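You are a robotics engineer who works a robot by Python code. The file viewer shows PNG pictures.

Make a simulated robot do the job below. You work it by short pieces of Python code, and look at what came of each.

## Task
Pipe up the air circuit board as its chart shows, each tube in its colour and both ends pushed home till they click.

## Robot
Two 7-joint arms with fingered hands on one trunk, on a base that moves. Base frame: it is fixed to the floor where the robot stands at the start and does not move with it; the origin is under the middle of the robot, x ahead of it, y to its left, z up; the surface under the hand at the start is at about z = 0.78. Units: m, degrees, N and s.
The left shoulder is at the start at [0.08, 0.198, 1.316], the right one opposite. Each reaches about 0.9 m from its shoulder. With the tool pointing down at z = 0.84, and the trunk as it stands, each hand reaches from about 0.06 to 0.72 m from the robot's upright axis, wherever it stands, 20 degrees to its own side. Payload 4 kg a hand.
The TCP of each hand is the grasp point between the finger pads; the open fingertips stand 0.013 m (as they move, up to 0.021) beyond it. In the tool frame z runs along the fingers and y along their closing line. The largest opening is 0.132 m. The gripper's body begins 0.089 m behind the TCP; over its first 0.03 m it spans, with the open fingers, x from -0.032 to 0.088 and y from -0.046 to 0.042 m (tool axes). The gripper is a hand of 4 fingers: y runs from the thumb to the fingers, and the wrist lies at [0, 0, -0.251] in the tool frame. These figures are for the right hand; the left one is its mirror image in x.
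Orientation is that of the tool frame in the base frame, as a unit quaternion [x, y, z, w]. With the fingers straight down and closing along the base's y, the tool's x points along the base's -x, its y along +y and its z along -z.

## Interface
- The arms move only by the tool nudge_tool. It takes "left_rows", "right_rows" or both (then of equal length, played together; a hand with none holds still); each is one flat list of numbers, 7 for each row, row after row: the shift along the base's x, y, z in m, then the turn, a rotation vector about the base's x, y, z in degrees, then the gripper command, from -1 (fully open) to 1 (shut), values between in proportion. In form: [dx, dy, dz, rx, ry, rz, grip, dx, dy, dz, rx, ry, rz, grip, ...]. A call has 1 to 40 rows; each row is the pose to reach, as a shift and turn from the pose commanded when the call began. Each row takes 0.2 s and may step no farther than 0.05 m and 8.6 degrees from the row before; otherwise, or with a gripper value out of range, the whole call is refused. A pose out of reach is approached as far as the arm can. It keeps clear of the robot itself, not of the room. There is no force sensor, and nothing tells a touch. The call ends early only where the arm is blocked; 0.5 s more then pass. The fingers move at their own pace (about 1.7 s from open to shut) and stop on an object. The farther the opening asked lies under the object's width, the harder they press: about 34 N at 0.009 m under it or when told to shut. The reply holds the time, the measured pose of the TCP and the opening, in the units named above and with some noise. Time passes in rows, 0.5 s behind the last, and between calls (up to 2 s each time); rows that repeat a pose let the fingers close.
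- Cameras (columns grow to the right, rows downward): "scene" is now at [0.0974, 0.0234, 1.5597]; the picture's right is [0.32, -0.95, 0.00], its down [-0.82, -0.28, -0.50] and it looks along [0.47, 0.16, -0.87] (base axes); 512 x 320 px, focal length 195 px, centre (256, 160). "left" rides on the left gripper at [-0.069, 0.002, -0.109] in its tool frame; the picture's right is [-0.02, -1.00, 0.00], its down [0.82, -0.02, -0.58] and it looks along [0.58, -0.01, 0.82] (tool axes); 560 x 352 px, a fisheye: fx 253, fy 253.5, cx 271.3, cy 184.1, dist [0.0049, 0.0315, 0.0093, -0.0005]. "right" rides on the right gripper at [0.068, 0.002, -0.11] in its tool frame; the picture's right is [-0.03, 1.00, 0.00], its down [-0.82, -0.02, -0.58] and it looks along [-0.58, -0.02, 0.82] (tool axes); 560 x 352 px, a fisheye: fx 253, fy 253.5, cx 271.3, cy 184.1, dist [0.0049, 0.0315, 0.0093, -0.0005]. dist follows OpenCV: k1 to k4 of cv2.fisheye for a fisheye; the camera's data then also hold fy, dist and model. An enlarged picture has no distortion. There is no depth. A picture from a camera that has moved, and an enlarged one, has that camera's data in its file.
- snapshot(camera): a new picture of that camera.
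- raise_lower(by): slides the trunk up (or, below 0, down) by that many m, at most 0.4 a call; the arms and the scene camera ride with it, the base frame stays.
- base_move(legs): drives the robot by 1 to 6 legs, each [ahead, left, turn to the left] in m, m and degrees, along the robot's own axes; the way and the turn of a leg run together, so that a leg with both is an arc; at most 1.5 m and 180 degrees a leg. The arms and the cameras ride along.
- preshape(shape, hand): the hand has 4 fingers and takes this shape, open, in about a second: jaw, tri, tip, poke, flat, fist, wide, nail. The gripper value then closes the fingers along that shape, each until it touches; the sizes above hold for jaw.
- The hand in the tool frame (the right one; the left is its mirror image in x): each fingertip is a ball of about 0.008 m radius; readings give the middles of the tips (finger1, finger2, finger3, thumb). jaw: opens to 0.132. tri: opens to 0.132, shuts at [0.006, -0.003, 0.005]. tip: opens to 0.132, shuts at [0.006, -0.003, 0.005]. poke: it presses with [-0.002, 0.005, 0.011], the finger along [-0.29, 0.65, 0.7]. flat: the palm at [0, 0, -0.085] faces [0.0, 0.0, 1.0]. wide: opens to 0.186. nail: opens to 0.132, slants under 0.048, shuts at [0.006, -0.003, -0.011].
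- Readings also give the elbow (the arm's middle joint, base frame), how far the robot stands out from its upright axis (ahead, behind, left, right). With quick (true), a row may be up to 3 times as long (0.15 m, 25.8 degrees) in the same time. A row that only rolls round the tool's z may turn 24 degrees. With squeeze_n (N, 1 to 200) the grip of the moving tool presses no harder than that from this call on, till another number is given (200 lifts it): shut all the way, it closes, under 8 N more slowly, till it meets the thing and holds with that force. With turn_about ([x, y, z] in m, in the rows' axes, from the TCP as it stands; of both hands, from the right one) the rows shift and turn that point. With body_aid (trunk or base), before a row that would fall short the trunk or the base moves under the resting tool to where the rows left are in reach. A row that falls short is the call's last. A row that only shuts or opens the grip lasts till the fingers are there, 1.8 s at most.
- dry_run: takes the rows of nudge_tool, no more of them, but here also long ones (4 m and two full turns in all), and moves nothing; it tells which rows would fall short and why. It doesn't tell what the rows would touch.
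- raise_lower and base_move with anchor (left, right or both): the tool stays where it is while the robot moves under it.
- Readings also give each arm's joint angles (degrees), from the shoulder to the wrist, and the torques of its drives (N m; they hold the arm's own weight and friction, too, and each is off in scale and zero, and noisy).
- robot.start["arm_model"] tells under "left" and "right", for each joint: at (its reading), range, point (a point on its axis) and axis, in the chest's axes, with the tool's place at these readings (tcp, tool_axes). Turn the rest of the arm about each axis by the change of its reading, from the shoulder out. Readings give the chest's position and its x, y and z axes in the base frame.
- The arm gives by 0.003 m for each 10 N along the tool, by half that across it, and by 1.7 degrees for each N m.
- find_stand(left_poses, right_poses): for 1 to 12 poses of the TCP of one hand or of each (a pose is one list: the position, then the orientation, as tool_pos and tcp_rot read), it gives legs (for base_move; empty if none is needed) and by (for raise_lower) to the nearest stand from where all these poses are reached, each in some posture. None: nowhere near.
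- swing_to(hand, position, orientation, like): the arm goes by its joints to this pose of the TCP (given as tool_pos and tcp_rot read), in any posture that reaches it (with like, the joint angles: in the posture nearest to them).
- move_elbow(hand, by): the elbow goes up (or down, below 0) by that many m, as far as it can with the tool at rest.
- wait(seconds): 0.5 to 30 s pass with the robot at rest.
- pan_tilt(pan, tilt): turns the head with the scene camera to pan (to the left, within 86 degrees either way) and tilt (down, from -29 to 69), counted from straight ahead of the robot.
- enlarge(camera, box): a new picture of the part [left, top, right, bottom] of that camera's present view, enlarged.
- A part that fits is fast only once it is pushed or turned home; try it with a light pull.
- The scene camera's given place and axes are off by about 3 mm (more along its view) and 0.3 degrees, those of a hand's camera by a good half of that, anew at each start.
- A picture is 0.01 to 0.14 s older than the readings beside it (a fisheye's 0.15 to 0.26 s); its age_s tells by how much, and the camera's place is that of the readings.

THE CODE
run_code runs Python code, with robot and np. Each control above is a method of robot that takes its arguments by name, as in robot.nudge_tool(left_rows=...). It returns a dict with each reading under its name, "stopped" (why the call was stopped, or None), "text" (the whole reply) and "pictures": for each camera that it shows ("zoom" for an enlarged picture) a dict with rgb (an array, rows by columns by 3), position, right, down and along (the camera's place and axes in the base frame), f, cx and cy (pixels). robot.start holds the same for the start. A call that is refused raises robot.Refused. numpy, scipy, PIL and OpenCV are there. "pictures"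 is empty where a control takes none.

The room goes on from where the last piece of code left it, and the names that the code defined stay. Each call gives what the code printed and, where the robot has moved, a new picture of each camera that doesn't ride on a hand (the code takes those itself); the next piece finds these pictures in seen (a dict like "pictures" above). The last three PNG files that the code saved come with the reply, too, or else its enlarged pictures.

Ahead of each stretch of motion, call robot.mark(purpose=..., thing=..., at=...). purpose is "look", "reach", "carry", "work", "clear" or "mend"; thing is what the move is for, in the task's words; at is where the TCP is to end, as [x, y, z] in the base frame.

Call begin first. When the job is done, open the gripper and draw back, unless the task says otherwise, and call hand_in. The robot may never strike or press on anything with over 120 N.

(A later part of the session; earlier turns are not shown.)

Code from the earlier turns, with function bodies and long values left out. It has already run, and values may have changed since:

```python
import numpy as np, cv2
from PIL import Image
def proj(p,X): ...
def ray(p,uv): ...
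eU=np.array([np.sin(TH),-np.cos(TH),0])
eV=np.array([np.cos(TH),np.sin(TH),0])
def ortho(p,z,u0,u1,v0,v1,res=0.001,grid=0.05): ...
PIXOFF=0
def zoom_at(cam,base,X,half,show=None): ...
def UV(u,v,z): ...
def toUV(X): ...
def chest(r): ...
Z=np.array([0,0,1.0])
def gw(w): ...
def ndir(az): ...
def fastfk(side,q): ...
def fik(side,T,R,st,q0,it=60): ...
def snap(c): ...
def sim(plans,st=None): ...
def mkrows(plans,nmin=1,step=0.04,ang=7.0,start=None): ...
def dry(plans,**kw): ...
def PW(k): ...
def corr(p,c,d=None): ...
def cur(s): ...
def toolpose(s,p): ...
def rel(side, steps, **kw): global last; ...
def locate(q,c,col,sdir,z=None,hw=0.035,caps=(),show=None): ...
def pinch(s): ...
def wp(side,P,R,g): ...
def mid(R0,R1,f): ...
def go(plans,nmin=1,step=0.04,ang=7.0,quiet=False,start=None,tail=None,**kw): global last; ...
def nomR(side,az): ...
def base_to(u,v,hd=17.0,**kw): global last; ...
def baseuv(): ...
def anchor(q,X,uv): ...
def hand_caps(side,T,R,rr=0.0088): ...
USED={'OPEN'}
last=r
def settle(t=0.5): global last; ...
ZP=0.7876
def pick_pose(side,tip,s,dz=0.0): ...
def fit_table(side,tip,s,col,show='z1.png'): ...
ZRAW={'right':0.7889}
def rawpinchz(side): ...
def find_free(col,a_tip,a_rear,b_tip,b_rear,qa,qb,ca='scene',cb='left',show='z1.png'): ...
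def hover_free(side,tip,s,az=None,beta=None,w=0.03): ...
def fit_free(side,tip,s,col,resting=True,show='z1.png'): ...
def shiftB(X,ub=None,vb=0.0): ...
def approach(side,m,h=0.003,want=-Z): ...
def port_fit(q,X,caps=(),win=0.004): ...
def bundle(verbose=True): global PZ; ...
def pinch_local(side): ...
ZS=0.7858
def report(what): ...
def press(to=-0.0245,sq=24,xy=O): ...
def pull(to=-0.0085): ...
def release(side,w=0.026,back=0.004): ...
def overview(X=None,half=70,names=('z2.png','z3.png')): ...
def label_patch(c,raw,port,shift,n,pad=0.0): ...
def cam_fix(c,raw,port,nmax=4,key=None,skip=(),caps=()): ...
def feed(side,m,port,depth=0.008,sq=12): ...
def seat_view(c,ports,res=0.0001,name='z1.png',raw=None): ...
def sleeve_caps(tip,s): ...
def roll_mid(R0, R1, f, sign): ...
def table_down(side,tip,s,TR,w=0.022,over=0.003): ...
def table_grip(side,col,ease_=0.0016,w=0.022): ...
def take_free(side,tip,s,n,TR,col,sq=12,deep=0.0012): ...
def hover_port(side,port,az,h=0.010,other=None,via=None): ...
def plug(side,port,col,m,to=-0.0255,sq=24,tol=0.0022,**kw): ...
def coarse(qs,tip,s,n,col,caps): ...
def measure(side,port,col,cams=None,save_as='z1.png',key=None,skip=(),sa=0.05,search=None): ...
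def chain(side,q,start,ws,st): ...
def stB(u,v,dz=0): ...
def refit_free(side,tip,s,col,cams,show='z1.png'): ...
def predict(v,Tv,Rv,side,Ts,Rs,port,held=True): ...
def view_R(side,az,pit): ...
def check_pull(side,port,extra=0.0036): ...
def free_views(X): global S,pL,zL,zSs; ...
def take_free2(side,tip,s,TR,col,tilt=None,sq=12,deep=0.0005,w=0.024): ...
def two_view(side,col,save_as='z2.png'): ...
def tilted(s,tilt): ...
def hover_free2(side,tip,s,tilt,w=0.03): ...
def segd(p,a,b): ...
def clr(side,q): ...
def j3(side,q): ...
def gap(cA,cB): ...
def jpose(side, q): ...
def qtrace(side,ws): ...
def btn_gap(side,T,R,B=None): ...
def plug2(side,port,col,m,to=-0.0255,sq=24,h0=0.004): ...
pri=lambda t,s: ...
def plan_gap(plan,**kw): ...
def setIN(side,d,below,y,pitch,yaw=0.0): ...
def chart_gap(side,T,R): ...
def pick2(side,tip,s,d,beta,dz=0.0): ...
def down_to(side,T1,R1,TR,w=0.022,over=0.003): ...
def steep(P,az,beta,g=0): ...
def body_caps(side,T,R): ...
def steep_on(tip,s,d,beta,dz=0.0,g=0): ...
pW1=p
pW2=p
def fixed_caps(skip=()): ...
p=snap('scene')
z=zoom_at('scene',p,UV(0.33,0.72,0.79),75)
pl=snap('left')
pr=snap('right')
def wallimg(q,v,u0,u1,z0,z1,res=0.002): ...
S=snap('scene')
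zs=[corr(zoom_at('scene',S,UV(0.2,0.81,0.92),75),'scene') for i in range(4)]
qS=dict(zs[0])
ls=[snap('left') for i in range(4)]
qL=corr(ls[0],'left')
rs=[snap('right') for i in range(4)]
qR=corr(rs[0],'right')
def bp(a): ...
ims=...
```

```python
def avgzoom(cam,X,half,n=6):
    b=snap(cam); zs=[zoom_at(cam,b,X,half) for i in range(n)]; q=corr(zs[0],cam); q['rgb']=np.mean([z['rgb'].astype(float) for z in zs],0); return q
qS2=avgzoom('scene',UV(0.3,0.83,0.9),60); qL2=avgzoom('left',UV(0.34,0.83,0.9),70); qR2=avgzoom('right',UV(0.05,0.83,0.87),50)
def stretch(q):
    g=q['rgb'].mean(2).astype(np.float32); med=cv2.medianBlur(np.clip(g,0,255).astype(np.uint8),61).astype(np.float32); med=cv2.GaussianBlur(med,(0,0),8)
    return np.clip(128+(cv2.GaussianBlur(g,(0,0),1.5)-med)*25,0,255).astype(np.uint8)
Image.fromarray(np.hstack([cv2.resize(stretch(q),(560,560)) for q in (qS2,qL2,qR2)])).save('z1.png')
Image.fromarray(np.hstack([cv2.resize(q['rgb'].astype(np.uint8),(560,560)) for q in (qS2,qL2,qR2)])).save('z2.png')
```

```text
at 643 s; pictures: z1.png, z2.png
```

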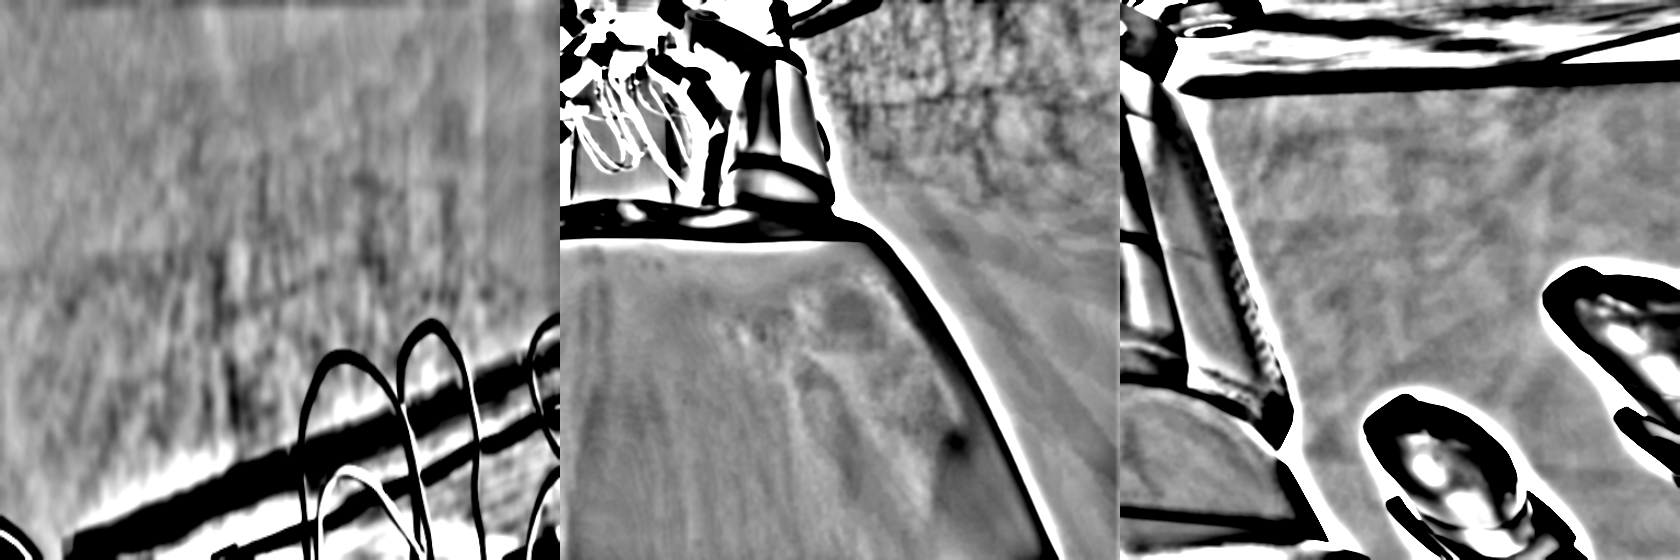

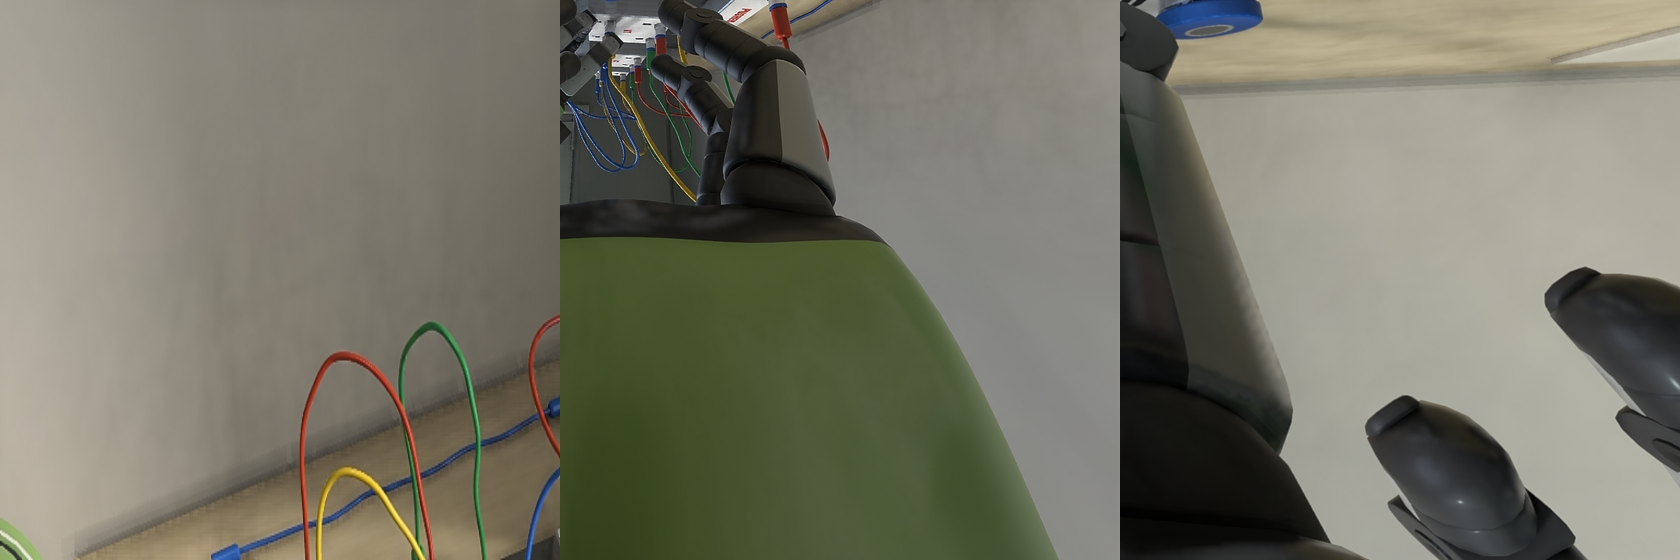

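```python
import PIL.ImageDraw as ID
def prof(q,u0,u1,v=0.82):
    zs=np.arange(0.74,0.83,0.0003); us=np.linspace(u0,u1,60); U,Zz=np.meshgrid(us,zs); X=U[...,None]*eU+v*eV+Zz[...,None]*Z
    uv=proj(q,X).astype(np.float32); im=cv2.remap(q['rgb'].astype(np.float32),uv[...,0]-0.5*PIXOFF,uv[...,1]-0.5*PIXOFF,cv2.INTER_LINEAR); return zs,im
out=[]
for q,(u0,u1) in ((qS2,(0.12,0.3)),(qR2,(-0.03,0.09)),(corr(pW1,'right'),(0.08,0.16)),(corr(pW2,'right'),(0.08,0.18)),(qL,(0.3,0.4))):
    zs,im=prof(q,u0,u1); a=im[::-1]; a=np.clip((a-a.mean())*2.5+128,0,255); out.append(cv2.resize(a.astype(np.uint8),(200,900),interpolation=cv2.INTER_LINEAR))
im=np.ascontiguousarray(np.hstack(out))
for z in np.arange(0.75,0.83,0.01): y=int((0.83-z)/0.0001); cv2.line(im,(0,y),(10,y),(255,0,255),1); cv2.putText(im,'%.2f'%z,(12,y+4),0,0.45,(255,0,255),1)
Image.fromarray(im).save('z1.png')
def hp(q):
    g=q['rgb'].mean(2).astype(np.float32); med=cv2.GaussianBlur(cv2.medianBlur(np.clip(g,0,255).astype(np.uint8),41).astype(np.float32),(0,0),6); r=cv2.GaussianBlur(g,(0,0),1.2)-med
    bad=cv2.dilate((np.abs(r)>6).astype(np.uint8),np.ones((13,13),np.uint8)); r[bad>0]=np.nan; q2=dict(q); q2['rgb']=np.repeat(r[...,None],3,2); return q2
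def wall2(q,v,u0,u1,z0,z1,res=0.0015):
    us=np.arange(u0,u1,res); zs=np.arange(z1,z0,-res); U,Zz=np.meshgrid(us,zs); X=U[...,None]*eU+v*eV+Zz[...,None]*Z
    uv=proj(q,X).astype(np.float32); return cv2.remap(q['rgb'][...,0].astype(np.float32),uv[...,0]-0.5*PIXOFF,uv[...,1]-0.5*PIXOFF,cv2.INTER_LINEAR,borderValue=np.nan)
qS3=avgzoom('scene',UV(0.12,0.83,0.88),45); hS,hS3,hL,hR=hp(qS2),hp(qS3),hp(qL2),hp(qR2)
for v in np.arange(0.795,0.88,0.004):
    r=[]
    for A,B,box in ((hS,hL,(0.25,0.5,0.82,1.0)),(hS3,hR,(-0.05,0.15,0.81,0.97))):
        a=wall2(A,v,*box); b=wall2(B,v,*box); k=np.isfinite(a)&np.isfinite(b); r.append((round(float(np.corrcoef(a[k],b[k])[0,1]),2),int(k.sum())))
    print(round(v,3),r)
```

```text
0.795 [(0.08, 11965), (0.04, 8442)]
0.799 [(0.2, 12422), (0.05, 8722)]
0.803 [(0.32, 12820), (0.08, 8987)]
0.807 [(0.36, 13240), (0.14, 9248)]
0.811 [(0.34, 13671), (0.2, 9448)]
0.815 [(0.26, 14134), (0.15, 9609)]
0.819 [(0.16, 14569), (0.05, 9759)]
0.823 [(0.09, 14941), (-0.01, 9910)]
0.827 [(0.04, 15229), (-0.01, 10040)]
0.831 [(0.01, 15493), (0.01, 10164)]
0.835 [(-0.01, 15735), (0.02, 10261)]
0.839 [(-0.02, 15943), (0.03, 10357)]
0.843 [(-0.02, 16134), (0.05, 10461)]
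0.847 [(-0.01, 16309), (0.06, 10532)]
0.851 [(0.0, 16615), (0.07, 10615)]
0.855 [(0.02, 16964), (0.06, 10641)]
0.859 [(0.03, 17274), (0.05, 10679)]
0.863 [(0.04, 17569), (0.05, 10646)]
0.867 [(0.03, 17861), (0.04, 10622)]
0.871 [(0.0, 18146), (0.03, 10557)]
0.875 [(-0.02, 18417), (0.02, 10505)]
0.879 [(-0.05, 18663), (0.05, 10431)]
at 643 s; pictures: z1.png
```

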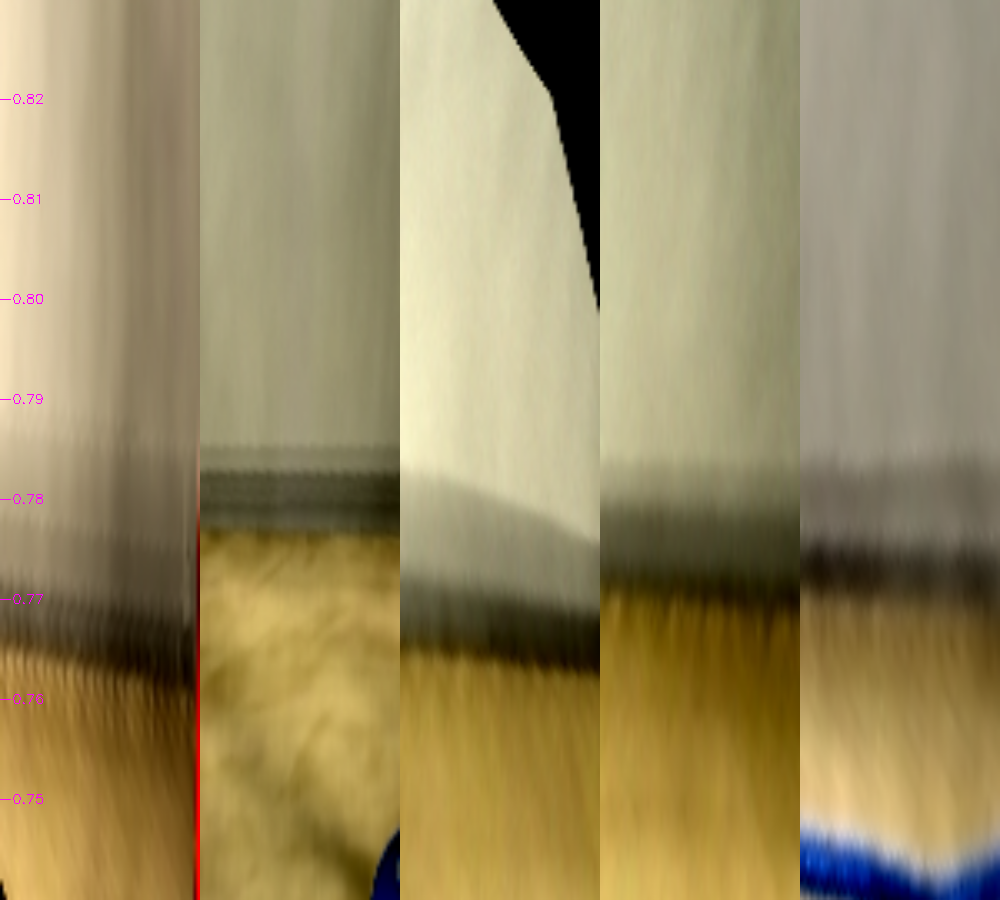

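```python
S=snap('scene'); qB=corr(zoom_at('scene',S,UV(0.2,0.746,0.786),20),'scene')
tipB,sB=locate(qB,(0.201,0.746),'blue',-eU,show='z1.png')
def joints(side,q,st):
    t,r,P,A=fastfk(side,q); cp,cR=st; return cp+P@cR.T
print(toUV(joints('right',np.array(last['right_joint angles']),chest(last))[3]),toUV(np.array(last['right_elbow'])))
print(baseuv(),chest(last)[0])
for j in joints('right',np.array(last['right_joint angles']),chest(last)): print(toUV(j).round(3))
```

```text
sleeve tip [0.1724 0.7454 0.7858] az 179.7 [59] 0.0 area 438
[0.33321097 0.00920926 0.91345642] [0.32990102 0.01056693 0.9128    ]
[ 0.12830446 -0.0183604 ] [ 0.0249 -0.1251  1.2349]
[0.328 0.056 1.335]
[0.327 0.056 1.235]
[ 0.337 -0.016  1.083]
[0.333 0.009 0.913]
[0.32  0.112 0.925]
[0.295 0.295 1.018]
[0.307 0.341 0.967]
at 643 s; pictures: z1.png
```

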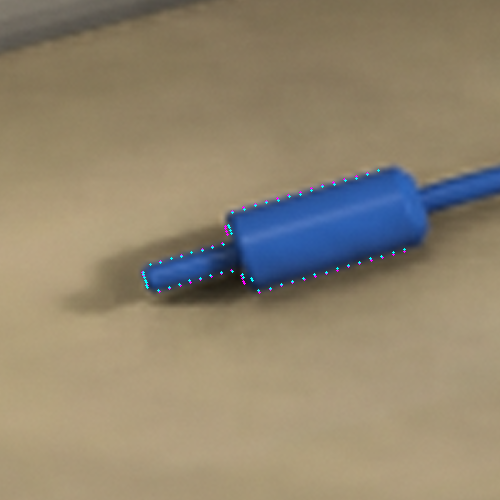

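```python
PAIRS=[('PUSH','V1A'),('PULL','V1B'),('FOUT','V1Z'),('V1P','AIR2'),('V2P','AIR3')]
def loop_pts(pairs=PAIRS):
    out=[]
    for a,b in pairs:
        A,B=PW(a),PW(b); d=np.linalg.norm(A-B); top=1.025-0.15*(d-0.08); zl=top-0.07
        for z in np.arange(0.84,zl,0.01): out+=[np.r_[A[:2],z],np.r_[B[:2],z]]
        for t in np.linspace(0,np.pi,18): p=(A+B)/2+(A-B)/2*np.cos(t); out.append(np.r_[p[:2],zl+0.07*np.sin(t)])
    return np.array(out)
LP=loop_pts()
def armcaps(side,q,st):
    J=joints(side,q,st); c=[]
    for a,b,r in ((J[3],J[4],0.06),(J[4],J[5],0.05),(J[5],J[6],0.05)):
        c+=[(a+(b-a)*t,r) for t in np.linspace(0,1,6)]
    return c
def cgap(caps):
    g=[]
    for c,r in caps:
        u,v,z=toUV(c); dn=-(v-0.586)*np.cos(np.radians(30))+(z-0.781)*0.5; dt=(v-0.586)*0.5+(z-0.781)*np.cos(np.radians(30))
        e=max(u+0.024,0); g.append(np.sqrt(e*e+max(dn,0)**2+max(dt-0.31,0)**2)-r)
    return min(g)
def trace(side,start,q,ws,st,pr=True,step=0.04,ang=7):
    _,tr=mkrows({side:ws},start={side:start},step=step,ang=ang); rows=[]; q=np.array(q,float)
    for T,R in zip(*tr[side]):
        q,e,mm=fik(side,T,R,st,q,16); caps=body_caps(side,T,R)+armcaps(side,q,st); C=np.array([c for c,r in caps]); r=np.array([r for c,r in caps])
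        lg=(np.linalg.norm(C[:,None]-LP[None],axis=2)-r[:,None]).min(); wg=(0.809-C@eV-r).min()
        rows.append((mm if e<0.002 else -1,lg*1000,wg*1000,cgap(caps)*1000,q[0],q[1],q[3]))
    rows=np.array(rows)
    if pr:
        for n,k in zip(('marg','loops','wall','chart','q1','q2','q4'),rows.T): print(' ',n,k.round().astype(int).tolist())
    return q,rows,(ws[-1][0],ws[-1][1])
T,R=cur('right'); p=pinch('right'); w=-R.apply([0,0,1])
wA=[wp('right',p+w*0.03,R,gw(0.02)),wp('right',UV(0.305,0.41,0.925),nomR('right',-108),gw(0.03))]
st0=chest(last); qA,_,eA=trace('right',cur('right'),last['right_joint angles'],wA,st0)
for UB,VB,beta in ((-0.08,0.10,65),(-0.11,0.10,65),(-0.11,0.10,70),(-0.14,0.10,68)):
    st,d=stB(UB,VB); print(UB,VB,beta)
    H=steep_on(tipB-eV*0.0095,sB,0.016,beta,0.026,gw(0.036)); D=steep_on(tipB-eV*0.0095,sB,0.016,beta,0.0,gw(0.036))
    wC=[steep(UV(0.11,0.60,0.90),45,85,gw(0.036)),steep(UV(0.16,0.71,0.85),12,72,gw(0.036)),H,D]
    q,_,e=trace('right',(eA[0]+d,eA[1]),qA,wC,st); print(q.round())
```

```text
marg [28, 27, 25, 24, 24]
  loops [6, 20, 39, 52, 57]
  wall [336, 351, 367, 378, 382]
  chart [338, 345, 349, 353, 355]
  q1 [-10, -12, -17, -21, -22]
  q2 [-29, -34, -37, -38, -38]
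  q4 [118, 120, 122, 123, 123]
-0.08 0.1 65
  marg [23, 23, 24, 24, 25, 26, 27, 26, 26, 27, 28, 26, 24, 22, 21, 20, 18, 16, 14, 13, 12, 12, 12, 16, 21, 25, 28, 32, 37, 42, 40, 39]
  loops [106, 104, 101, 99, 94, 90, 87, 87, 89, 82, 69, 58, 49, 44, 44, 49, 58, 54, 54, 57, 64, 73, 81, 75, 67, 63, 63, 66, 66, 66, 67, 68]
  wall [263, 262, 261, 257, 250, 242, 235, 228, 222, 215, 207, 200, 193, 187, 182, 178, 171, 163, 157, 152, 147, 143, 133, 121, 101, 80, 60, 42, 28, 18, 15, 14]
  chart [138, 136, 134, 133, 132, 131, 131, 131, 131, 132, 133, 133, 133, 130, 126, 122, 118, 114, 109, 104, 100, 96, 94, 98, 108, 107, 101, 91, 85, 87, 89, 89]
  q1 [-21, -18, -15, -12, -9, -7, -4, -2, -1, 0, 1, 2, 2, 3, 3, 2, 2, 1, 1, 0, -1, -2, -2, -3, -3, -3, -3, -3, -2, -2, -1, -1]
  q2 [-38, -38, -38, -37, -35, -34, -32, -30, -28, -26, -25, -24, -24, -24, -24, -23, -22, -20, -18, -16, -14, -12, -10, -6, -1, 5, 11, 18, 25, 31, 35, 36]
  q4 [124, 124, 123, 123, 122, 121, 119, 117, 115, 112, 109, 104, 99, 94, 88, 82, 77, 73, 69, 65, 61, 58, 55, 53, 51, 50, 50, 48, 47, 44, 42, 41]
[ -1.  36.  16.  41. 117. 115. -40.]
-0.11 0.1 65
  marg [23, 23, 24, 24, 25, 26, 26, 25, 25, 26, 27, 25, 23, 22, 21, 19, 18, 16, 14, 13, 12, 12, 13, 17, 22, 26, 29, 33, 38, 42, 40, 40]
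  loops [135, 132, 128, 124, 118, 113, 109, 107, 107, 98, 84, 72, 62, 56, 54, 57, 64, 61, 59, 61, 67, 75, 82, 75, 67, 63, 63, 66, 66, 66, 67, 68]
  wall [263, 262, 261, 257, 250, 242, 235, 228, 222, 215, 207, 200, 193, 187, 182, 178, 171, 163, 157, 152, 147, 143, 133, 121, 101, 80, 60, 42, 28, 18, 15, 14]
  chart [122, 121, 119, 118, 118, 118, 118, 118, 119, 120, 121, 121, 121, 119, 116, 113, 111, 108, 104, 100, 97, 95, 94, 98, 108, 107, 101, 91, 85, 87, 89, 89]
  q1 [-21, -18, -14, -11, -8, -5, -2, 0, 2, 3, 4, 5, 5, 6, 6, 6, 5, 5, 4, 4, 3, 2, 2, 1, 1, 1, 1, 1, 1, 1, 2, 2]
  q2 [-38, -38, -38, -37, -36, -34, -32, -30, -28, -26, -25, -24, -24, -24, -24, -23, -22, -20, -18, -16, -14, -12, -10, -6, -1, 5, 12, 19, 25, 32, 35, 37]
  q4 [124, 124, 123, 123, 122, 121, 119, 118, 115, 112, 109, 104, 99, 93, 87, 82, 77, 72, 68, 64, 61, 57, 55, 53, 52, 51, 51, 49, 47, 44, 42, 42]
[  2.  37.  16.  42. 118. 113. -41.]
-0.11 0.1 70
  marg [23, 23, 24, 24, 25, 26, 26, 25, 25, 26, 27, 26, 23, 22, 21, 19, 18, 16, 14, 13, 12, 12, 12, 16, 21, 25, 29, 32, 37, 43, 41, 40]
  loops [135, 132, 128, 125, 118, 113, 109, 107, 107, 99, 85, 73, 63, 56, 54, 56, 63, 61, 59, 61, 66, 73, 81, 76, 68, 64, 63, 65, 65, 65, 65, 67]
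  wall [263, 262, 261, 257, 250, 243, 236, 229, 222, 215, 208, 200, 194, 188, 183, 178, 172, 164, 158, 152, 148, 143, 135, 123, 105, 84, 64, 45, 30, 19, 15, 14]
  chart [122, 121, 119, 118, 118, 118, 118, 118, 119, 120, 121, 121, 121, 120, 116, 114, 111, 109, 104, 101, 98, 95, 94, 97, 107, 107, 102, 94, 92, 102, 108, 109]
  q1 [-21, -18, -15, -11, -8, -5, -3, 0, 1, 3, 4, 5, 5, 6, 6, 6, 5, 5, 4, 4, 3, 2, 2, 1, 1, 1, 1, 1, 2, 3, 4, 4]
  q2 [-38, -38, -38, -37, -36, -34, -32, -30, -28, -26, -25, -24, -24, -24, -24, -23, -22, -20, -18, -16, -14, -12, -10, -7, -2, 4, 10, 17, 24, 32, 36, 37]
  q4 [124, 124, 123, 123, 122, 121, 119, 118, 115, 113, 109, 105, 99, 94, 88, 82, 77, 73, 69, 65, 61, 58, 55, 53, 52, 51, 51, 50, 48, 45, 43, 42]
[  4.  37.  16.  42. 122. 114. -44.]
-0.14 0.1 68
  marg [23, 23, 24, 24, 25, 26, 25, 24, 24, 25, 26, 25, 23, 21, 20, 19, 17, 16, 14, 13, 13, 12, 13, 17, 22, 26, 30, 34, 39, 43, 40, 39]
  loops [165, 160, 155, 150, 142, 136, 131, 127, 126, 114, 100, 86, 76, 68, 65, 65, 70, 68, 65, 65, 69, 75, 82, 76, 68, 63, 63, 65, 66, 65, 66, 67]
  wall [263, 262, 261, 257, 250, 243, 235, 229, 222, 215, 207, 200, 194, 188, 183, 178, 171, 164, 158, 152, 147, 143, 134, 122, 104, 83, 63, 44, 29, 19, 15, 14]
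  chart [112, 110, 109, 108, 108, 107, 107, 108, 109, 109, 109, 110, 110, 109, 106, 105, 103, 102, 99, 97, 95, 93, 93, 97, 108, 107, 102, 93, 89, 96, 99, 99]
  q1 [-21, -18, -14, -10, -6, -3, 0, 2, 4, 6, 7, 8, 8, 9, 9, 9, 9, 8, 8, 8, 7, 6, 6, 5, 5, 4, 4, 4, 4, 5, 6, 6]
  q2 [-38, -38, -38, -37, -36, -34, -32, -29, -27, -26, -24, -24, -24, -24, -23, -23, -21, -19, -17, -15, -14, -12, -10, -6, -1, 5, 12, 19, 26, 33, 37, 38]
  q4 [124, 124, 123, 123, 122, 121, 120, 118, 115, 113, 109, 104, 99, 93, 87, 81, 76, 72, 68, 64, 61, 57, 54, 53, 52, 52, 52, 50, 48, 45, 42, 41]
[  6.  38.  15.  41. 122. 111. -44.]
at 643 s; pictures: none, as the robot has not moved
```

```python
robot.mark(purpose='clear',thing='yellow tube end in V1 Z',at=list(wA[-1][0].round(3)))
release('right',0.02,0.004)
T,R=cur('right'); p=pinch('right'); w=-R.apply([0,0,1])
wA=[wp('right',p+w*0.03,R,gw(0.02)),wp('right',UV(0.305,0.41,0.925),nomR('right',-108),gw(0.03))]
b=baseuv()
wl=[wp('left',UV(0.06,0.44,0.905),nomR('left',198),gw(0.042)),wp('left',UV(b[0]-0.235,b[1]+0.435,0.91),nomR('left',216),gw(0.03))]
plan={'left':wl,'right':wA}; sim(plan); print(plan_gap(plan))
st,d=stB(-0.09,0.10); print('left ride chart gap',chart_gap('left',wl[-1][0]+d,wl[-1][1]))
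assert dry(plan)
go(plan)
robot.mark(purpose='reach',thing='last blue tube',at=list(steep_on(tipB-eV*0.0095,sB,0.016,65,0.026)[0].round(3)))
base_to(-0.09,0.10); print(baseuv())
```

```text
left 10 [37, 34, 30, 27, 24, 21, 19, 17, 15, 15] [  31.  -32.   69.   88.  103. -149.  -92.]
right 10 [27, 28, 28, 27, 26, 26, 25, 24, 24, 24] [-22. -38.  43. 123. 118. 116.  81.]
[0.064 0.09  0.121 0.15  0.178 0.206 0.234 0.262 0.282 0.29 ]
left ride chart gap 0.0714393560181603
10 rows: every row is in reach
t 647.2 stopped None base [0.0233, -0.1275, 17.2] chest z 1.2349
  left uv [-0.0972  0.4259  0.9268] w 0.0309 q [30.8, -38.3, 77.1, 82.8, 97.6, -143.6, -98.0]
  right uv [0.3023 0.4036 0.9062] w 0.0278 q [-21.6, -33.2, 34.6, 129.1, 116.2, 118.7, 78.2]
t 649.5 stopped None base [0.0638, 0.1185, 17.6] chest z 1.2357
  left uv [-0.3174  0.5416  0.9242] w 0.0309 q [30.8, -38.4, 77.1, 82.9, 97.6, -143.7, -97.9]
  right uv [0.0833 0.5219 0.9059] w 0.0279 q [-21.4, -33.2, 34.6, 129.1, 116.4, 118.7, 78.0]
[-0.09213232  0.09810365]
at 650 s; pictures: scene
```

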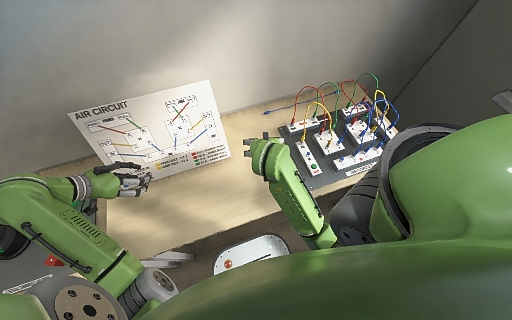

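```python
S=snap('scene'); qB=corr(zoom_at('scene',S,UV(0.2,0.746,0.786),20),'scene')
tipB,sB=locate(qB,(0.201,0.746),'blue',-eU,show='z2.png')
OFF=0.0095; BETA=66
H=steep_on(tipB-eV*(OFF+0.002),sB,0.016,BETA,0.026,gw(0.036))
wC=[steep(UV(0.11,0.60,0.90),45,85,gw(0.036)),steep(UV(0.16,0.705,0.85),12,72,gw(0.036)),H]
q,rows,e=trace('right',cur('right'),last['right_joint angles'],wC,chest(last))
assert rows[:,0].min()>5 and rows[:,1].min()>25 and rows[:,2].min()>10 and rows[:,3].min()>30
assert dry({'right':wC})
go({'right':wC}); settle()
tipB2,sB2,TR,info=fit_table('right',tipB,sB,'blue')
Image.fromarray(snap('right')['rgb']).resize((1120,704),Image.BICUBIC).save('z3.png')
print(last['right_fingertips'])
```

```text
sleeve tip [0.1714 0.7459 0.7858] az 179.9 [59] 0.01 area 417
  marg [22, 23, 24, 24, 25, 26, 26, 25, 26, 26, 27, 26, 24, 22, 21, 19, 18, 16, 15, 13, 12, 12, 13, 18, 22, 26, 29, 33, 38, 42, 41]
  loops [116, 114, 112, 109, 103, 98, 95, 94, 96, 87, 73, 62, 53, 48, 48, 53, 61, 56, 56, 60, 67, 76, 81, 72, 65, 61, 61, 63, 63, 64, 66]
  wall [261, 261, 261, 256, 247, 239, 230, 222, 214, 207, 200, 194, 189, 184, 180, 176, 170, 163, 156, 151, 146, 142, 131, 118, 98, 78, 59, 42, 28, 19, 15]
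  chart [124, 123, 122, 121, 121, 121, 122, 123, 125, 126, 127, 128, 128, 125, 120, 115, 111, 107, 103, 100, 98, 95, 94, 100, 109, 107, 100, 90, 87, 90, 92]
  q1 [-21, -18, -15, -12, -9, -6, -3, -1, 0, 2, 3, 3, 4, 4, 4, 4, 3, 3, 2, 1, 1, 0, -1, -1, -1, -1, -1, -1, -1, 0, 0]
  q2 [-37, -38, -38, -37, -35, -34, -32, -30, -28, -26, -25, -24, -24, -24, -23, -23, -21, -20, -18, -16, -14, -12, -9, -5, 0, 6, 12, 19, 26, 32, 35]
  q4 [125, 124, 123, 123, 122, 121, 119, 117, 115, 112, 109, 104, 99, 93, 87, 82, 77, 72, 68, 64, 60, 57, 54, 53, 52, 51, 50, 49, 47, 44, 43]
31 rows: every row is in reach
t 656.1 stopped None base [0.0638, 0.1184, 17.6] chest z 1.2363
  right uv [0.2237 0.7354 0.8121] w 0.0344 q [0.5, 30.8, 31.8, 33.7, 116.5, 117.3, -43.0]
sleeve tip [0.1745 0.7474 0.7858] az 179.8 [55] 0.01 [-0.58] cam-reading [ 0.7  0.4 -0.1]
[[0.018, 0.0262, -0.0094], [-0.0185, 0.0255, -0.0097], [-0.0181, -0.0257, -0.0095], [0.0185, -0.0255, -0.0115]]
at 657 s; pictures: scene, z2.png, z1.png, z3.png
```

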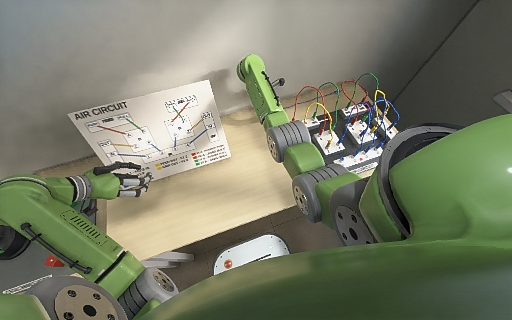

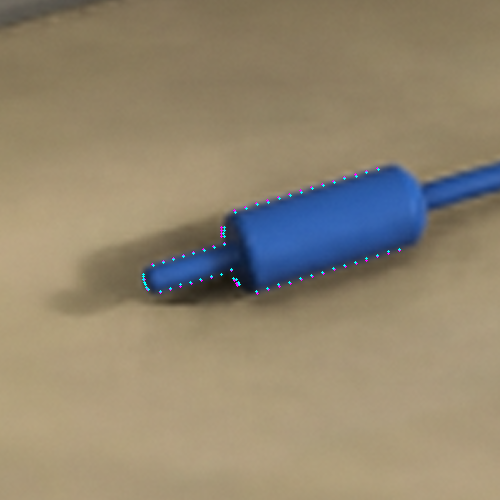

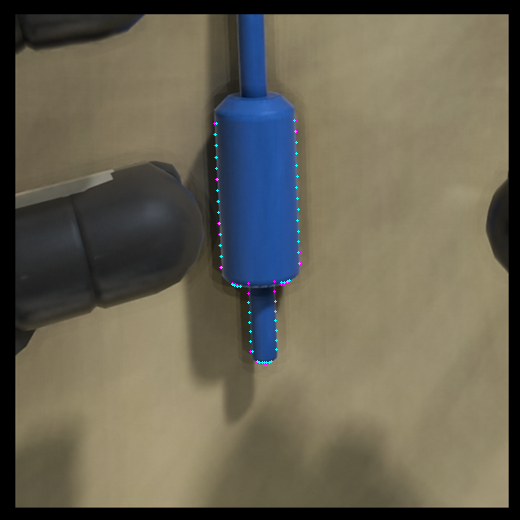

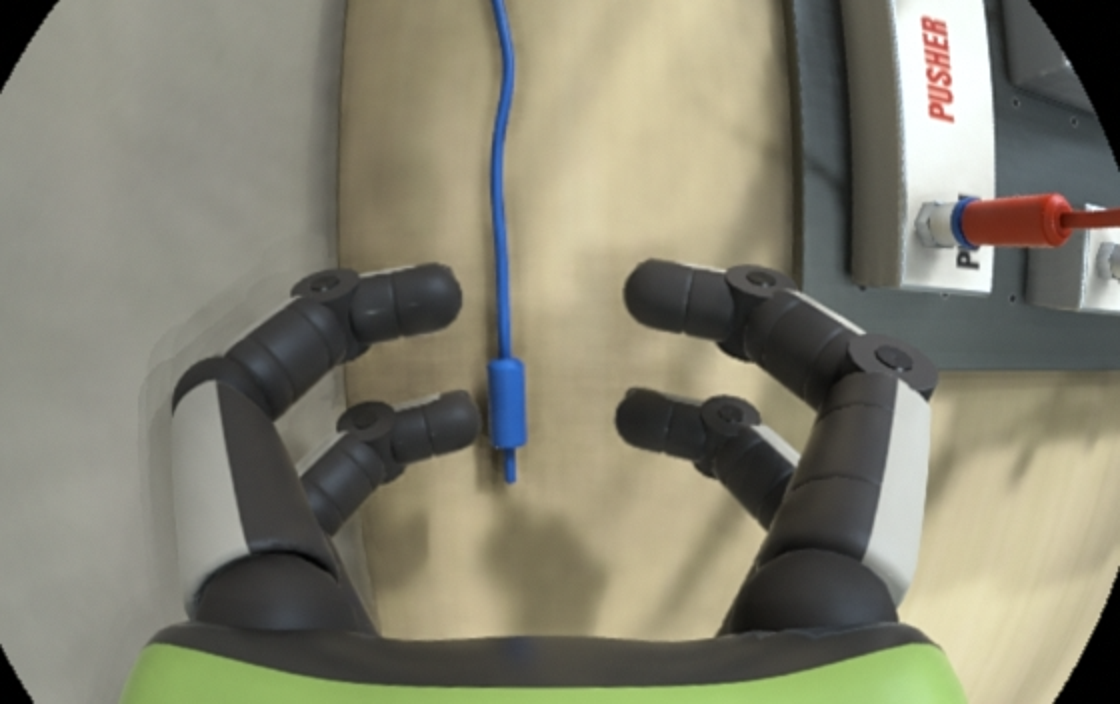

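```python
p=snap('right'); q=corr(p,'right'); T,R=toolpose('right',p)
for px in ((86,203),(86,215),(88,250),(469,190),(466,215)):
    dvec=ray(q,px) if True else None
    dvec=dvec[1] if isinstance(dvec,tuple) else dvec
    o=R.inv().apply(q['position']-T); dl=R.inv().apply(dvec)
    for xx in (0.018,0.026):
        t=(xx-o[0])/dl[0]; P=o+t*dl; print(px,xx,P.round(4),'v',round(float((T+R.apply(P))@eV),4))
for px in ((170,60),(171,120),(172,150)):
    dvec=ray(q,px); dvec=dvec[1] if isinstance(dvec,tuple) else dvec; t=(0.780-q['position'][2])/dvec[2]; print('table edge',toUV(q['position']+t*dvec).round(4))
```

```text
(86, 203) 0.018 [ 0.018  -0.0728 -0.0474] v 0.808
(86, 203) 0.026 [ 0.026  -0.0614 -0.0571] v 0.7965
(86, 215) 0.018 [ 0.018  -0.068  -0.0544] v 0.8032
(86, 215) 0.026 [ 0.026  -0.0573 -0.063 ] v 0.7924
(88, 250) 0.018 [ 0.018  -0.0564 -0.0704] v 0.7917
(88, 250) 0.026 [ 0.026  -0.0475 -0.0765] v 0.7827
(469, 190) 0.018 [ 0.018   0.0811 -0.0439] v 0.654
(469, 190) 0.026 [ 0.026   0.069  -0.0541] v 0.6662
(466, 215) 0.018 [ 0.018   0.069  -0.0581] v 0.6662
(466, 215) 0.026 [ 0.026   0.0587 -0.0661] v 0.6765
table edge [0.2974 0.8013 0.78  ]
table edge [0.2562 0.8011 0.78  ]
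table edge [0.2362 0.8016 0.78  ]
at 657 s; pictures: none, as the robot has not moved
```

```python
D=steep_on(tipB2-eV*0.0095,sB2,0.015,BETA)
dz,F=down_to('right',D[0],D[1],TR,w=0.036,over=0.001); print(dz)
settle(); p=snap('right'); z=zoom_at('right',p,pinch('right'),70); Image.fromarray(z['rgb']).save('z2.png')
```

```text
down: pinch raw z 0.7896 err [-0.6 -0.7  1.6] force [-1.2  1.8 -5.7] tips [0.0262, 0.0259, -0.025, -0.0255] None
0.0006624658438187936
at 659 s; pictures: scene, z2.png
```

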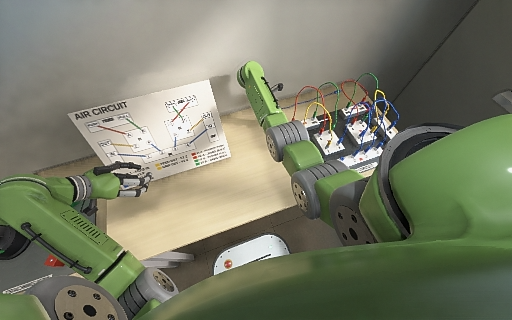

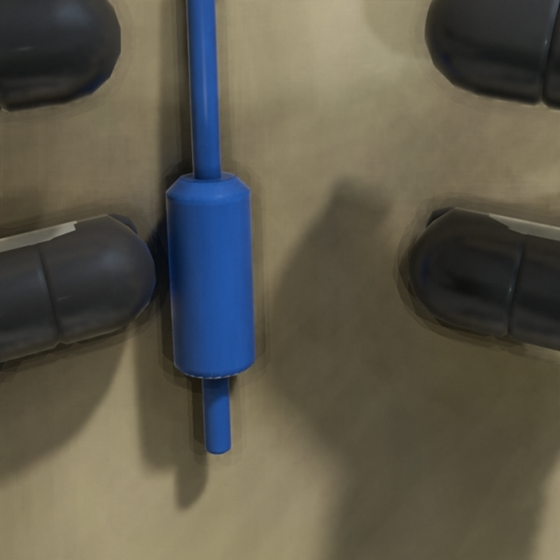

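```python
rel('right',[(Z*0.0012,gw(0.036)),(Z*0.0012,1.0)],squeeze_n=6); print('shut: pinch raw z %.4f'%rawpinchz('right'),'tips',[t[1] for t in last['right_fingertips']])
settle(); print([t for t in last['right_fingertips']])
p=snap('right'); z=zoom_at('right',p,pinch('right'),70); Image.fromarray(z['rgb']).save('z2.png')
```

```text
shut: pinch raw z 0.7892 tips [0.0042, 0.0115, -0.0118, -0.0077]
[[0.0172, 0.0042, -0.0102], [-0.0179, 0.0115, -0.0122], [-0.0182, -0.0118, -0.012], [0.019, -0.0077, -0.0108]]
at 662 s; pictures: scene, z2.png
```

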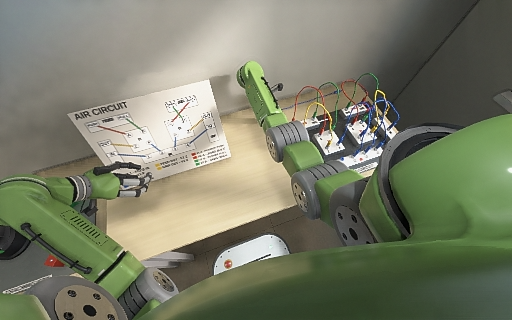

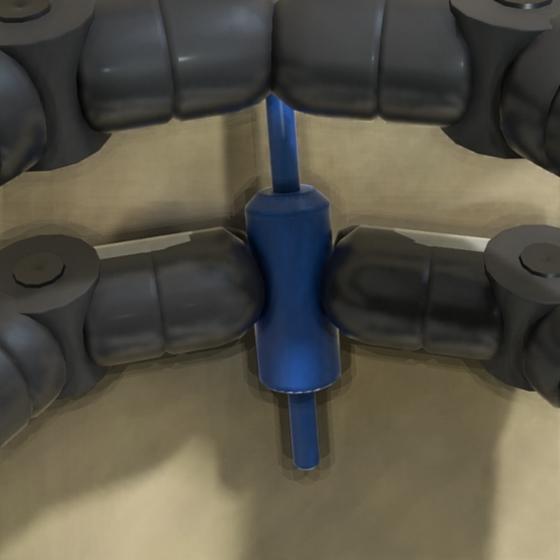

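```python
p0=toUV(pinch('right')); print(p0, ZP); zc=p0[2]
wD=[steep(UV(0.192,0.731,zc+0.012),2,68,1.0),steep(UV(0.125,0.69,zc+0.022),18,78,1.0),steep(UV(0.078,0.61,zc+0.022),40,78,1.0),steep(UV(0.02,0.53,zc+0.02),42,72,1.0),steep(UV(-0.10,0.455,zc+0.012),35,66,1.0)]
q,rows,e=trace('right',cur('right'),last['right_joint angles'],wD,chest(last),step=0.03); print(q.round())
print('left gap',gap(body_caps('right',*e)+armcaps('right',q,chest(last)),body_caps('left',*cur('left'))))
# follow-the-leader estimate of the trailing end
def follow(path,n=40,L=0.405):
    c=np.stack([np.linspace(0.202,0.202+L,n+1),np.r_[0.738,np.full(n,0.747)]],1); l=L/n
    for a,b in zip(path[:-1],path[1:]):
        for t in np.linspace(0,1,60):
            c[0]=np.array(a)+(np.array(b)-a)*t
            for i in range(1,n+1):
                d=c[i]-c[i-1]; c[i]=c[i-1]+d/np.linalg.norm(d)*l
    return c
c=follow([(0.202,0.738),(0.125,0.69),(0.078,0.61),(0.02,0.53),(-0.10,0.455)]); print(c[::8].round(3))
dry({'right':wD},step=0.03)
```

```text
[0.20125919 0.73789713 0.78742554] 0.7876
  marg [36, 43, 40, 36, 34, 32, 31, 30, 29, 29, 27, 25, 23, 21, 20, 21]
  loops [68, 68, 74, 83, 91, 99, 110, 127, 148, 166, 191, 218, 245, 274, 294, 300]
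  wall [16, 26, 39, 55, 77, 103, 128, 154, 180, 205, 225, 242, 258, 275, 286, 290]
  chart [91, 85, 79, 76, 72, 65, 55, 38, 25, 31, 34, 45, 59, 73, 82, 86]
  q1 [0, -1, -2, -3, -4, -6, -9, -12, -17, -22, -27, -33, -39, -45, -49, -50]
  q2 [33, 27, 22, 16, 9, 2, -5, -11, -16, -20, -23, -24, -25, -26, -26, -26]
  q4 [38, 45, 50, 55, 60, 65, 70, 75, 79, 83, 84, 83, 80, 75, 70, 68]
[-50. -26.  64.  68.  99. 143. -50.]
left gap 0.09974480137454493
[[-0.1    0.455]
 [-0.031  0.498]
 [ 0.03   0.55 ]
 [ 0.079  0.614]
 [ 0.13   0.677]
 [ 0.197  0.722]]
16 rows: every row is in reach
at 662 s; pictures: scene
```

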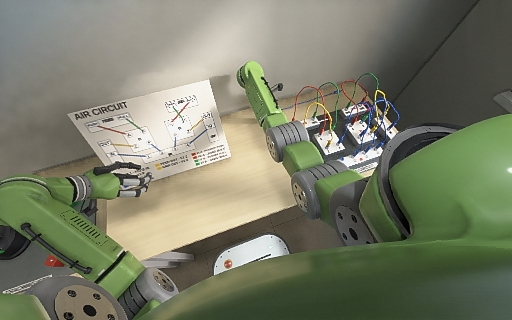

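```python
robot.mark(purpose='carry',thing='last blue tube, out from behind the board',at=list(wD[-1][0].round(3)))
go({'right':wD},step=0.03); settle(); print(last['right_fingertips'])
S=snap('scene'); z=corr(zoom_at('scene',S,UV(0.07,0.58,0.786),75),'scene')
Image.fromarray(ortho(z,0.784,-0.25,0.35,0.32,0.82,0.0006)).save('z1.png')
```

```text
t 666.3 stopped None base [0.0637, 0.1184, 17.6] chest z 1.2361
  right uv [-0.0817  0.4646  0.7965] w 0.0014 q [-50.8, -27.4, 65.6, 68.0, 98.1, 144.0, -50.4]
[[0.0172, 0.0042, -0.0102], [-0.0179, 0.0115, -0.0122], [-0.0186, -0.0115, -0.0107], [0.019, -0.0077, -0.0108]]
at 667 s; pictures: scene, z1.png
```

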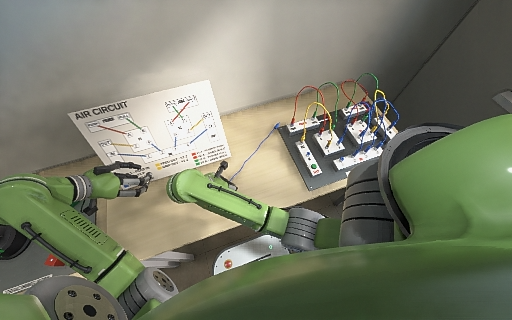

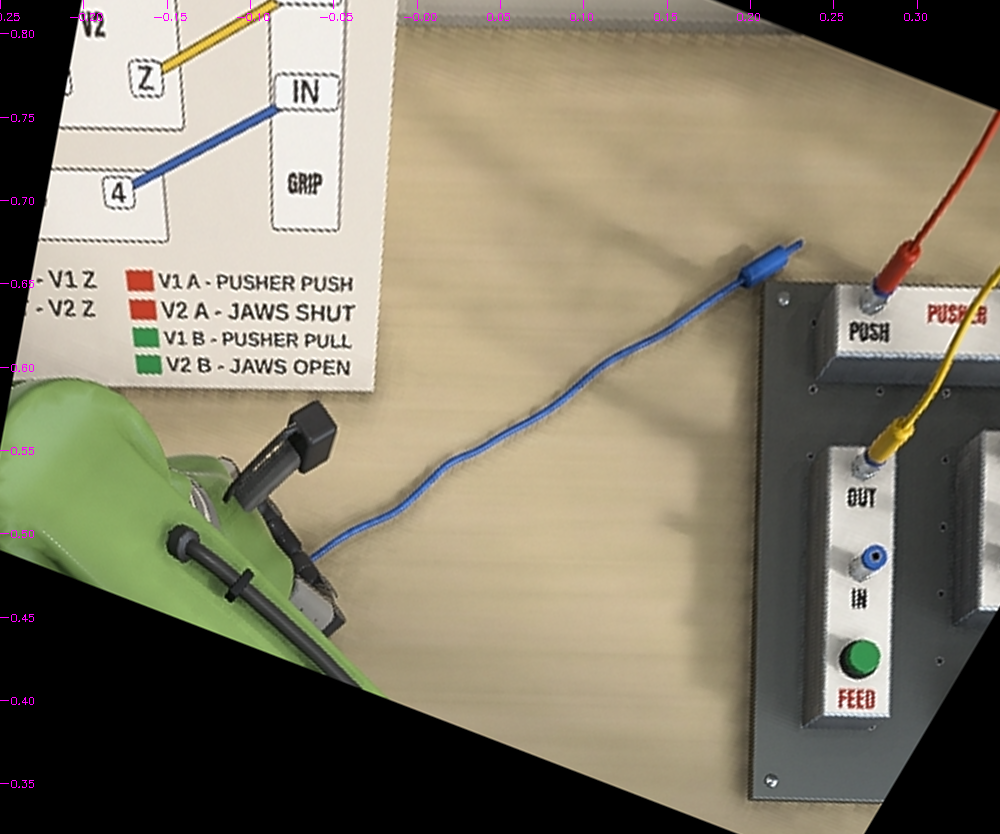

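```python
b=baseuv(); 
for du,dv in ((-0.06,-0.06),(-0.065,-0.055)):
    st,d=stB(b[0]+du,b[1]+dv); T,R=cur('right')
    sP=ndir(35); tipP=UV(0.23,0.675,ZS)-sP*np.hypot(du,dv); Hp=pick_pose('right',tipP,sP,0.022)
    p=pinch('right')+d
    ws=[wp('right',p+Z*0.035+ndir(35)*0.02,R,gw(0.022)),(Hp[0]+Z*0.02-sP*0.05,mid(R,Hp[1],0.85),gw(0.022)),(Hp[0],Hp[1],gw(0.022))]
    q,rows,e=trace('right',(T+d,R),last['right_joint angles'],ws,st); print(q.round(),toUV(tipP))
    Dp=pick_pose('right',tipP,sP,0.0); print('fixed gap',gap(hand_caps('right',*Dp),fixed_caps()),'max u',max((c@eU+r) for c,r in hand_caps('right',*Dp) if c[2]-r<0.80))
```

```text
marg [20, 18, 20, 23, 28, 33, 39, 45, 52, 58, 58, 57]
  loops [366, 349, 322, 292, 259, 226, 194, 164, 135, 110, 95, 86]
  wall [350, 338, 318, 297, 275, 253, 232, 210, 189, 168, 155, 150]
  chart [142, 141, 127, 108, 90, 72, 55, 43, 50, 66, 69, 70]
  q1 [-50, -47, -43, -38, -34, -29, -25, -21, -16, -13, -10, -9]
  q2 [-28, -30, -29, -27, -25, -22, -18, -15, -12, -8, -6, -5]
  q4 [67, 68, 71, 74, 77, 80, 82, 82, 82, 80, 78, 77]
[ -9.  -5.  32.  77. 107.  96. -58.] [0.16049264 0.62633043 0.7858    ]
fixed gap 0.0789725221228068 max u 0.15801970503538643
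  marg [20, 18, 20, 23, 28, 33, 39, 45, 52, 57, 57, 57]
  loops [370, 352, 325, 295, 261, 228, 196, 165, 136, 110, 95, 86]
  wall [345, 333, 314, 293, 272, 251, 230, 209, 189, 168, 155, 150]
  chart [138, 137, 123, 105, 87, 70, 53, 42, 50, 66, 69, 70]
  q1 [-50, -47, -43, -38, -34, -29, -25, -20, -16, -12, -9, -8]
  q2 [-28, -30, -30, -28, -25, -22, -19, -16, -13, -9, -7, -6]
  q4 [67, 69, 71, 75, 78, 81, 83, 83, 83, 81, 79, 78]
[ -8.  -6.  32.  78. 107.  95. -58.] [0.16025172 0.62616173 0.7858    ]
fixed gap 0.07924267049941157 max u 0.15777877760295628
at 667 s; pictures: none, as the robot has not moved
```

```python
b=baseuv(); base_to(b[0]-0.052,b[1]-0.052)
dz=ZRAW['right']+0.0015-rawpinchz('right'); print(dz)
rel('right',[(Z*dz*0.6,1.0),(Z*dz,1.0),(Z*dz,gw(0.022))]); settle(); print(rawpinchz('right'),last['right_fingertips'])
S=snap('scene'); z=corr(zoom_at('scene',S,UV(0.07,0.56,0.786),75),'scene')
Image.fromarray(ortho(z,0.784,-0.25,0.35,0.32,0.82,0.0006)).save('z1.png')
qP=corr(zoom_at('scene',S,UV(0.155,0.615,0.786),22),'scene'); tipP,sP=locate(qP,(0.155,0.615),'blue',ndir(35),show='z2.png')
```

```text
t 668.5 stopped None base [-0.0019, 0.1522, 17.8] chest z 1.2354
  left uv [-0.3697  0.4869  0.9258] w 0.0309 q [30.8, -38.5, 77.1, 82.9, 97.6, -143.7, -97.9]
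  right uv [-0.1351  0.4132  0.7983] w 0.0014 q [-50.8, -27.2, 65.6, 67.8, 98.0, 144.1, -50.5]
-0.01104289971418837
0.7898428997141883 [[0.0181, 0.0181, -0.0099], [-0.0181, 0.0193, -0.0099], [-0.0181, -0.0184, -0.0113], [0.0193, -0.0189, -0.0103]]
sleeve tip [0.1675 0.6367 0.7858] az 36.7 [53] 0.0 area 378
at 671 s; pictures: scene, z1.png, z2.png
```

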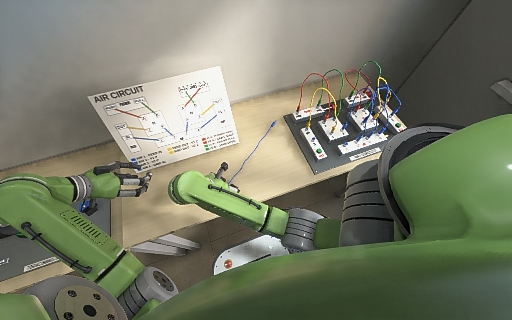

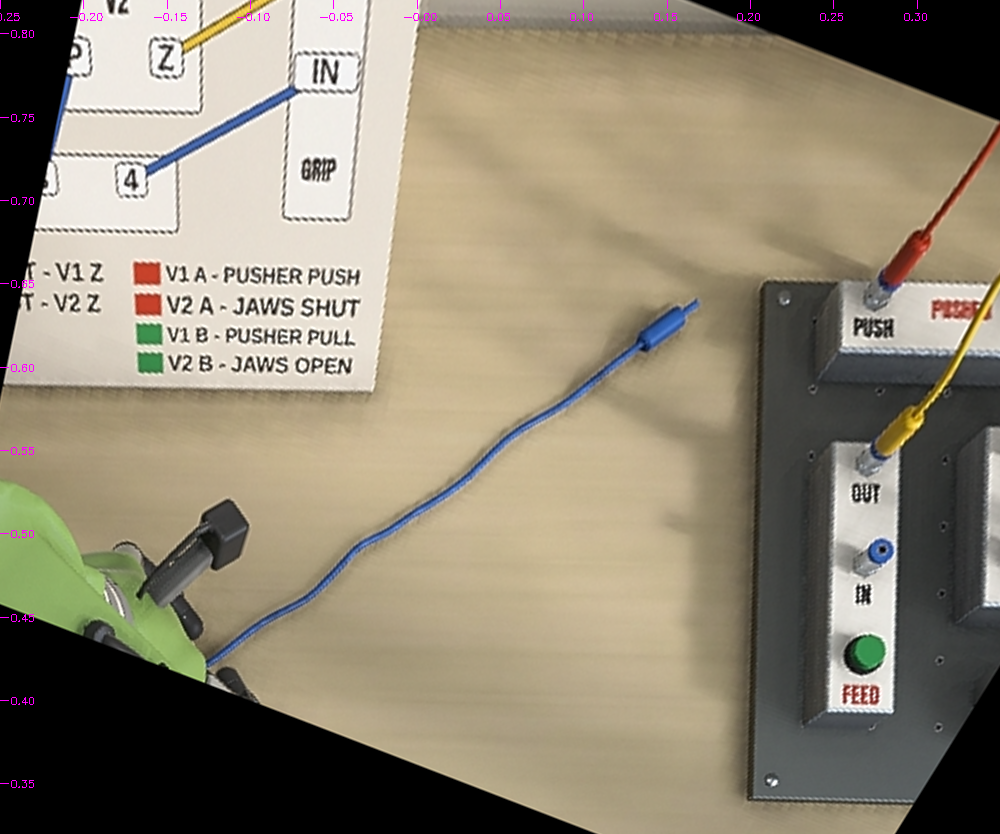

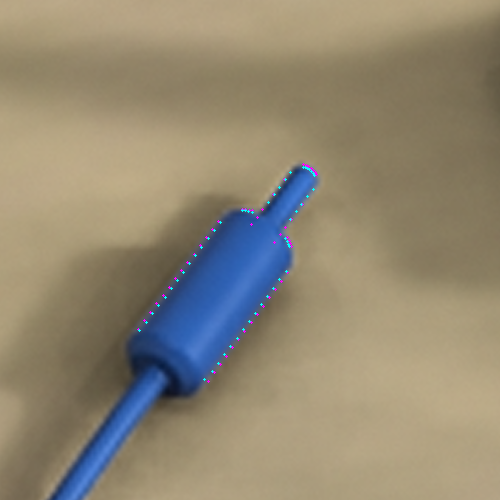

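```python
Hp=pick_pose('right',tipP,sP,0.022); T,R=cur('right'); p=pinch('right')
ws=[wp('right',p+Z*0.02+ndir(35)*0.004,R,gw(0.022)),wp('right',p+Z*0.04+ndir(30)*0.05,mid(R,Hp[1],0.1),gw(0.022)),(Hp[0]+Z*0.018-sP*0.05,mid(R,Hp[1],0.85),gw(0.022)),(Hp[0],Hp[1],gw(0.022))]
q,rows,e=trace('right',(T,R),last['right_joint angles'],ws,chest(last))
assert rows[:,0].min()>5 and rows[:,3].min()>20 and dry({'right':ws})
robot.mark(purpose='reach',thing='sleeve of the last blue tube',at=list(pick_pose('right',tipP,sP)[0].round(3)))
go({'right':ws}); settle()
tipP2,sP2,TR,info=fit_table('right',tipP,sP,'blue')
```

```text
marg [21, 20, 21, 24, 29, 34, 40, 47, 54, 57, 56, 55]
  loops [357, 339, 310, 276, 242, 208, 177, 147, 122, 101, 79, 69]
  wall [342, 331, 313, 292, 270, 247, 224, 202, 179, 157, 143, 137]
  chart [122, 122, 111, 94, 75, 58, 45, 42, 55, 68, 72, 73]
  q1 [-50, -47, -43, -38, -34, -29, -25, -20, -16, -12, -10, -9]
  q2 [-27, -29, -30, -28, -25, -22, -19, -15, -12, -9, -6, -5]
  q4 [68, 69, 72, 76, 79, 81, 83, 83, 83, 81, 79, 78]
12 rows: every row is in reach
t 674.1 stopped None base [-0.0016, 0.1521, 17.8] chest z 1.2361
  right uv [0.1555 0.6293 0.8173] w 0.0206 q [-8.8, -13.5, 49.0, 65.5, 109.4, 90.8, -54.5]
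sleeve tip [0.1675 0.6385 0.7858] az 36.1 [55] 0.03 [-0.64] cam-reading [-1.6  1.4  0.1]
at 675 s; pictures: scene, z1.png
```

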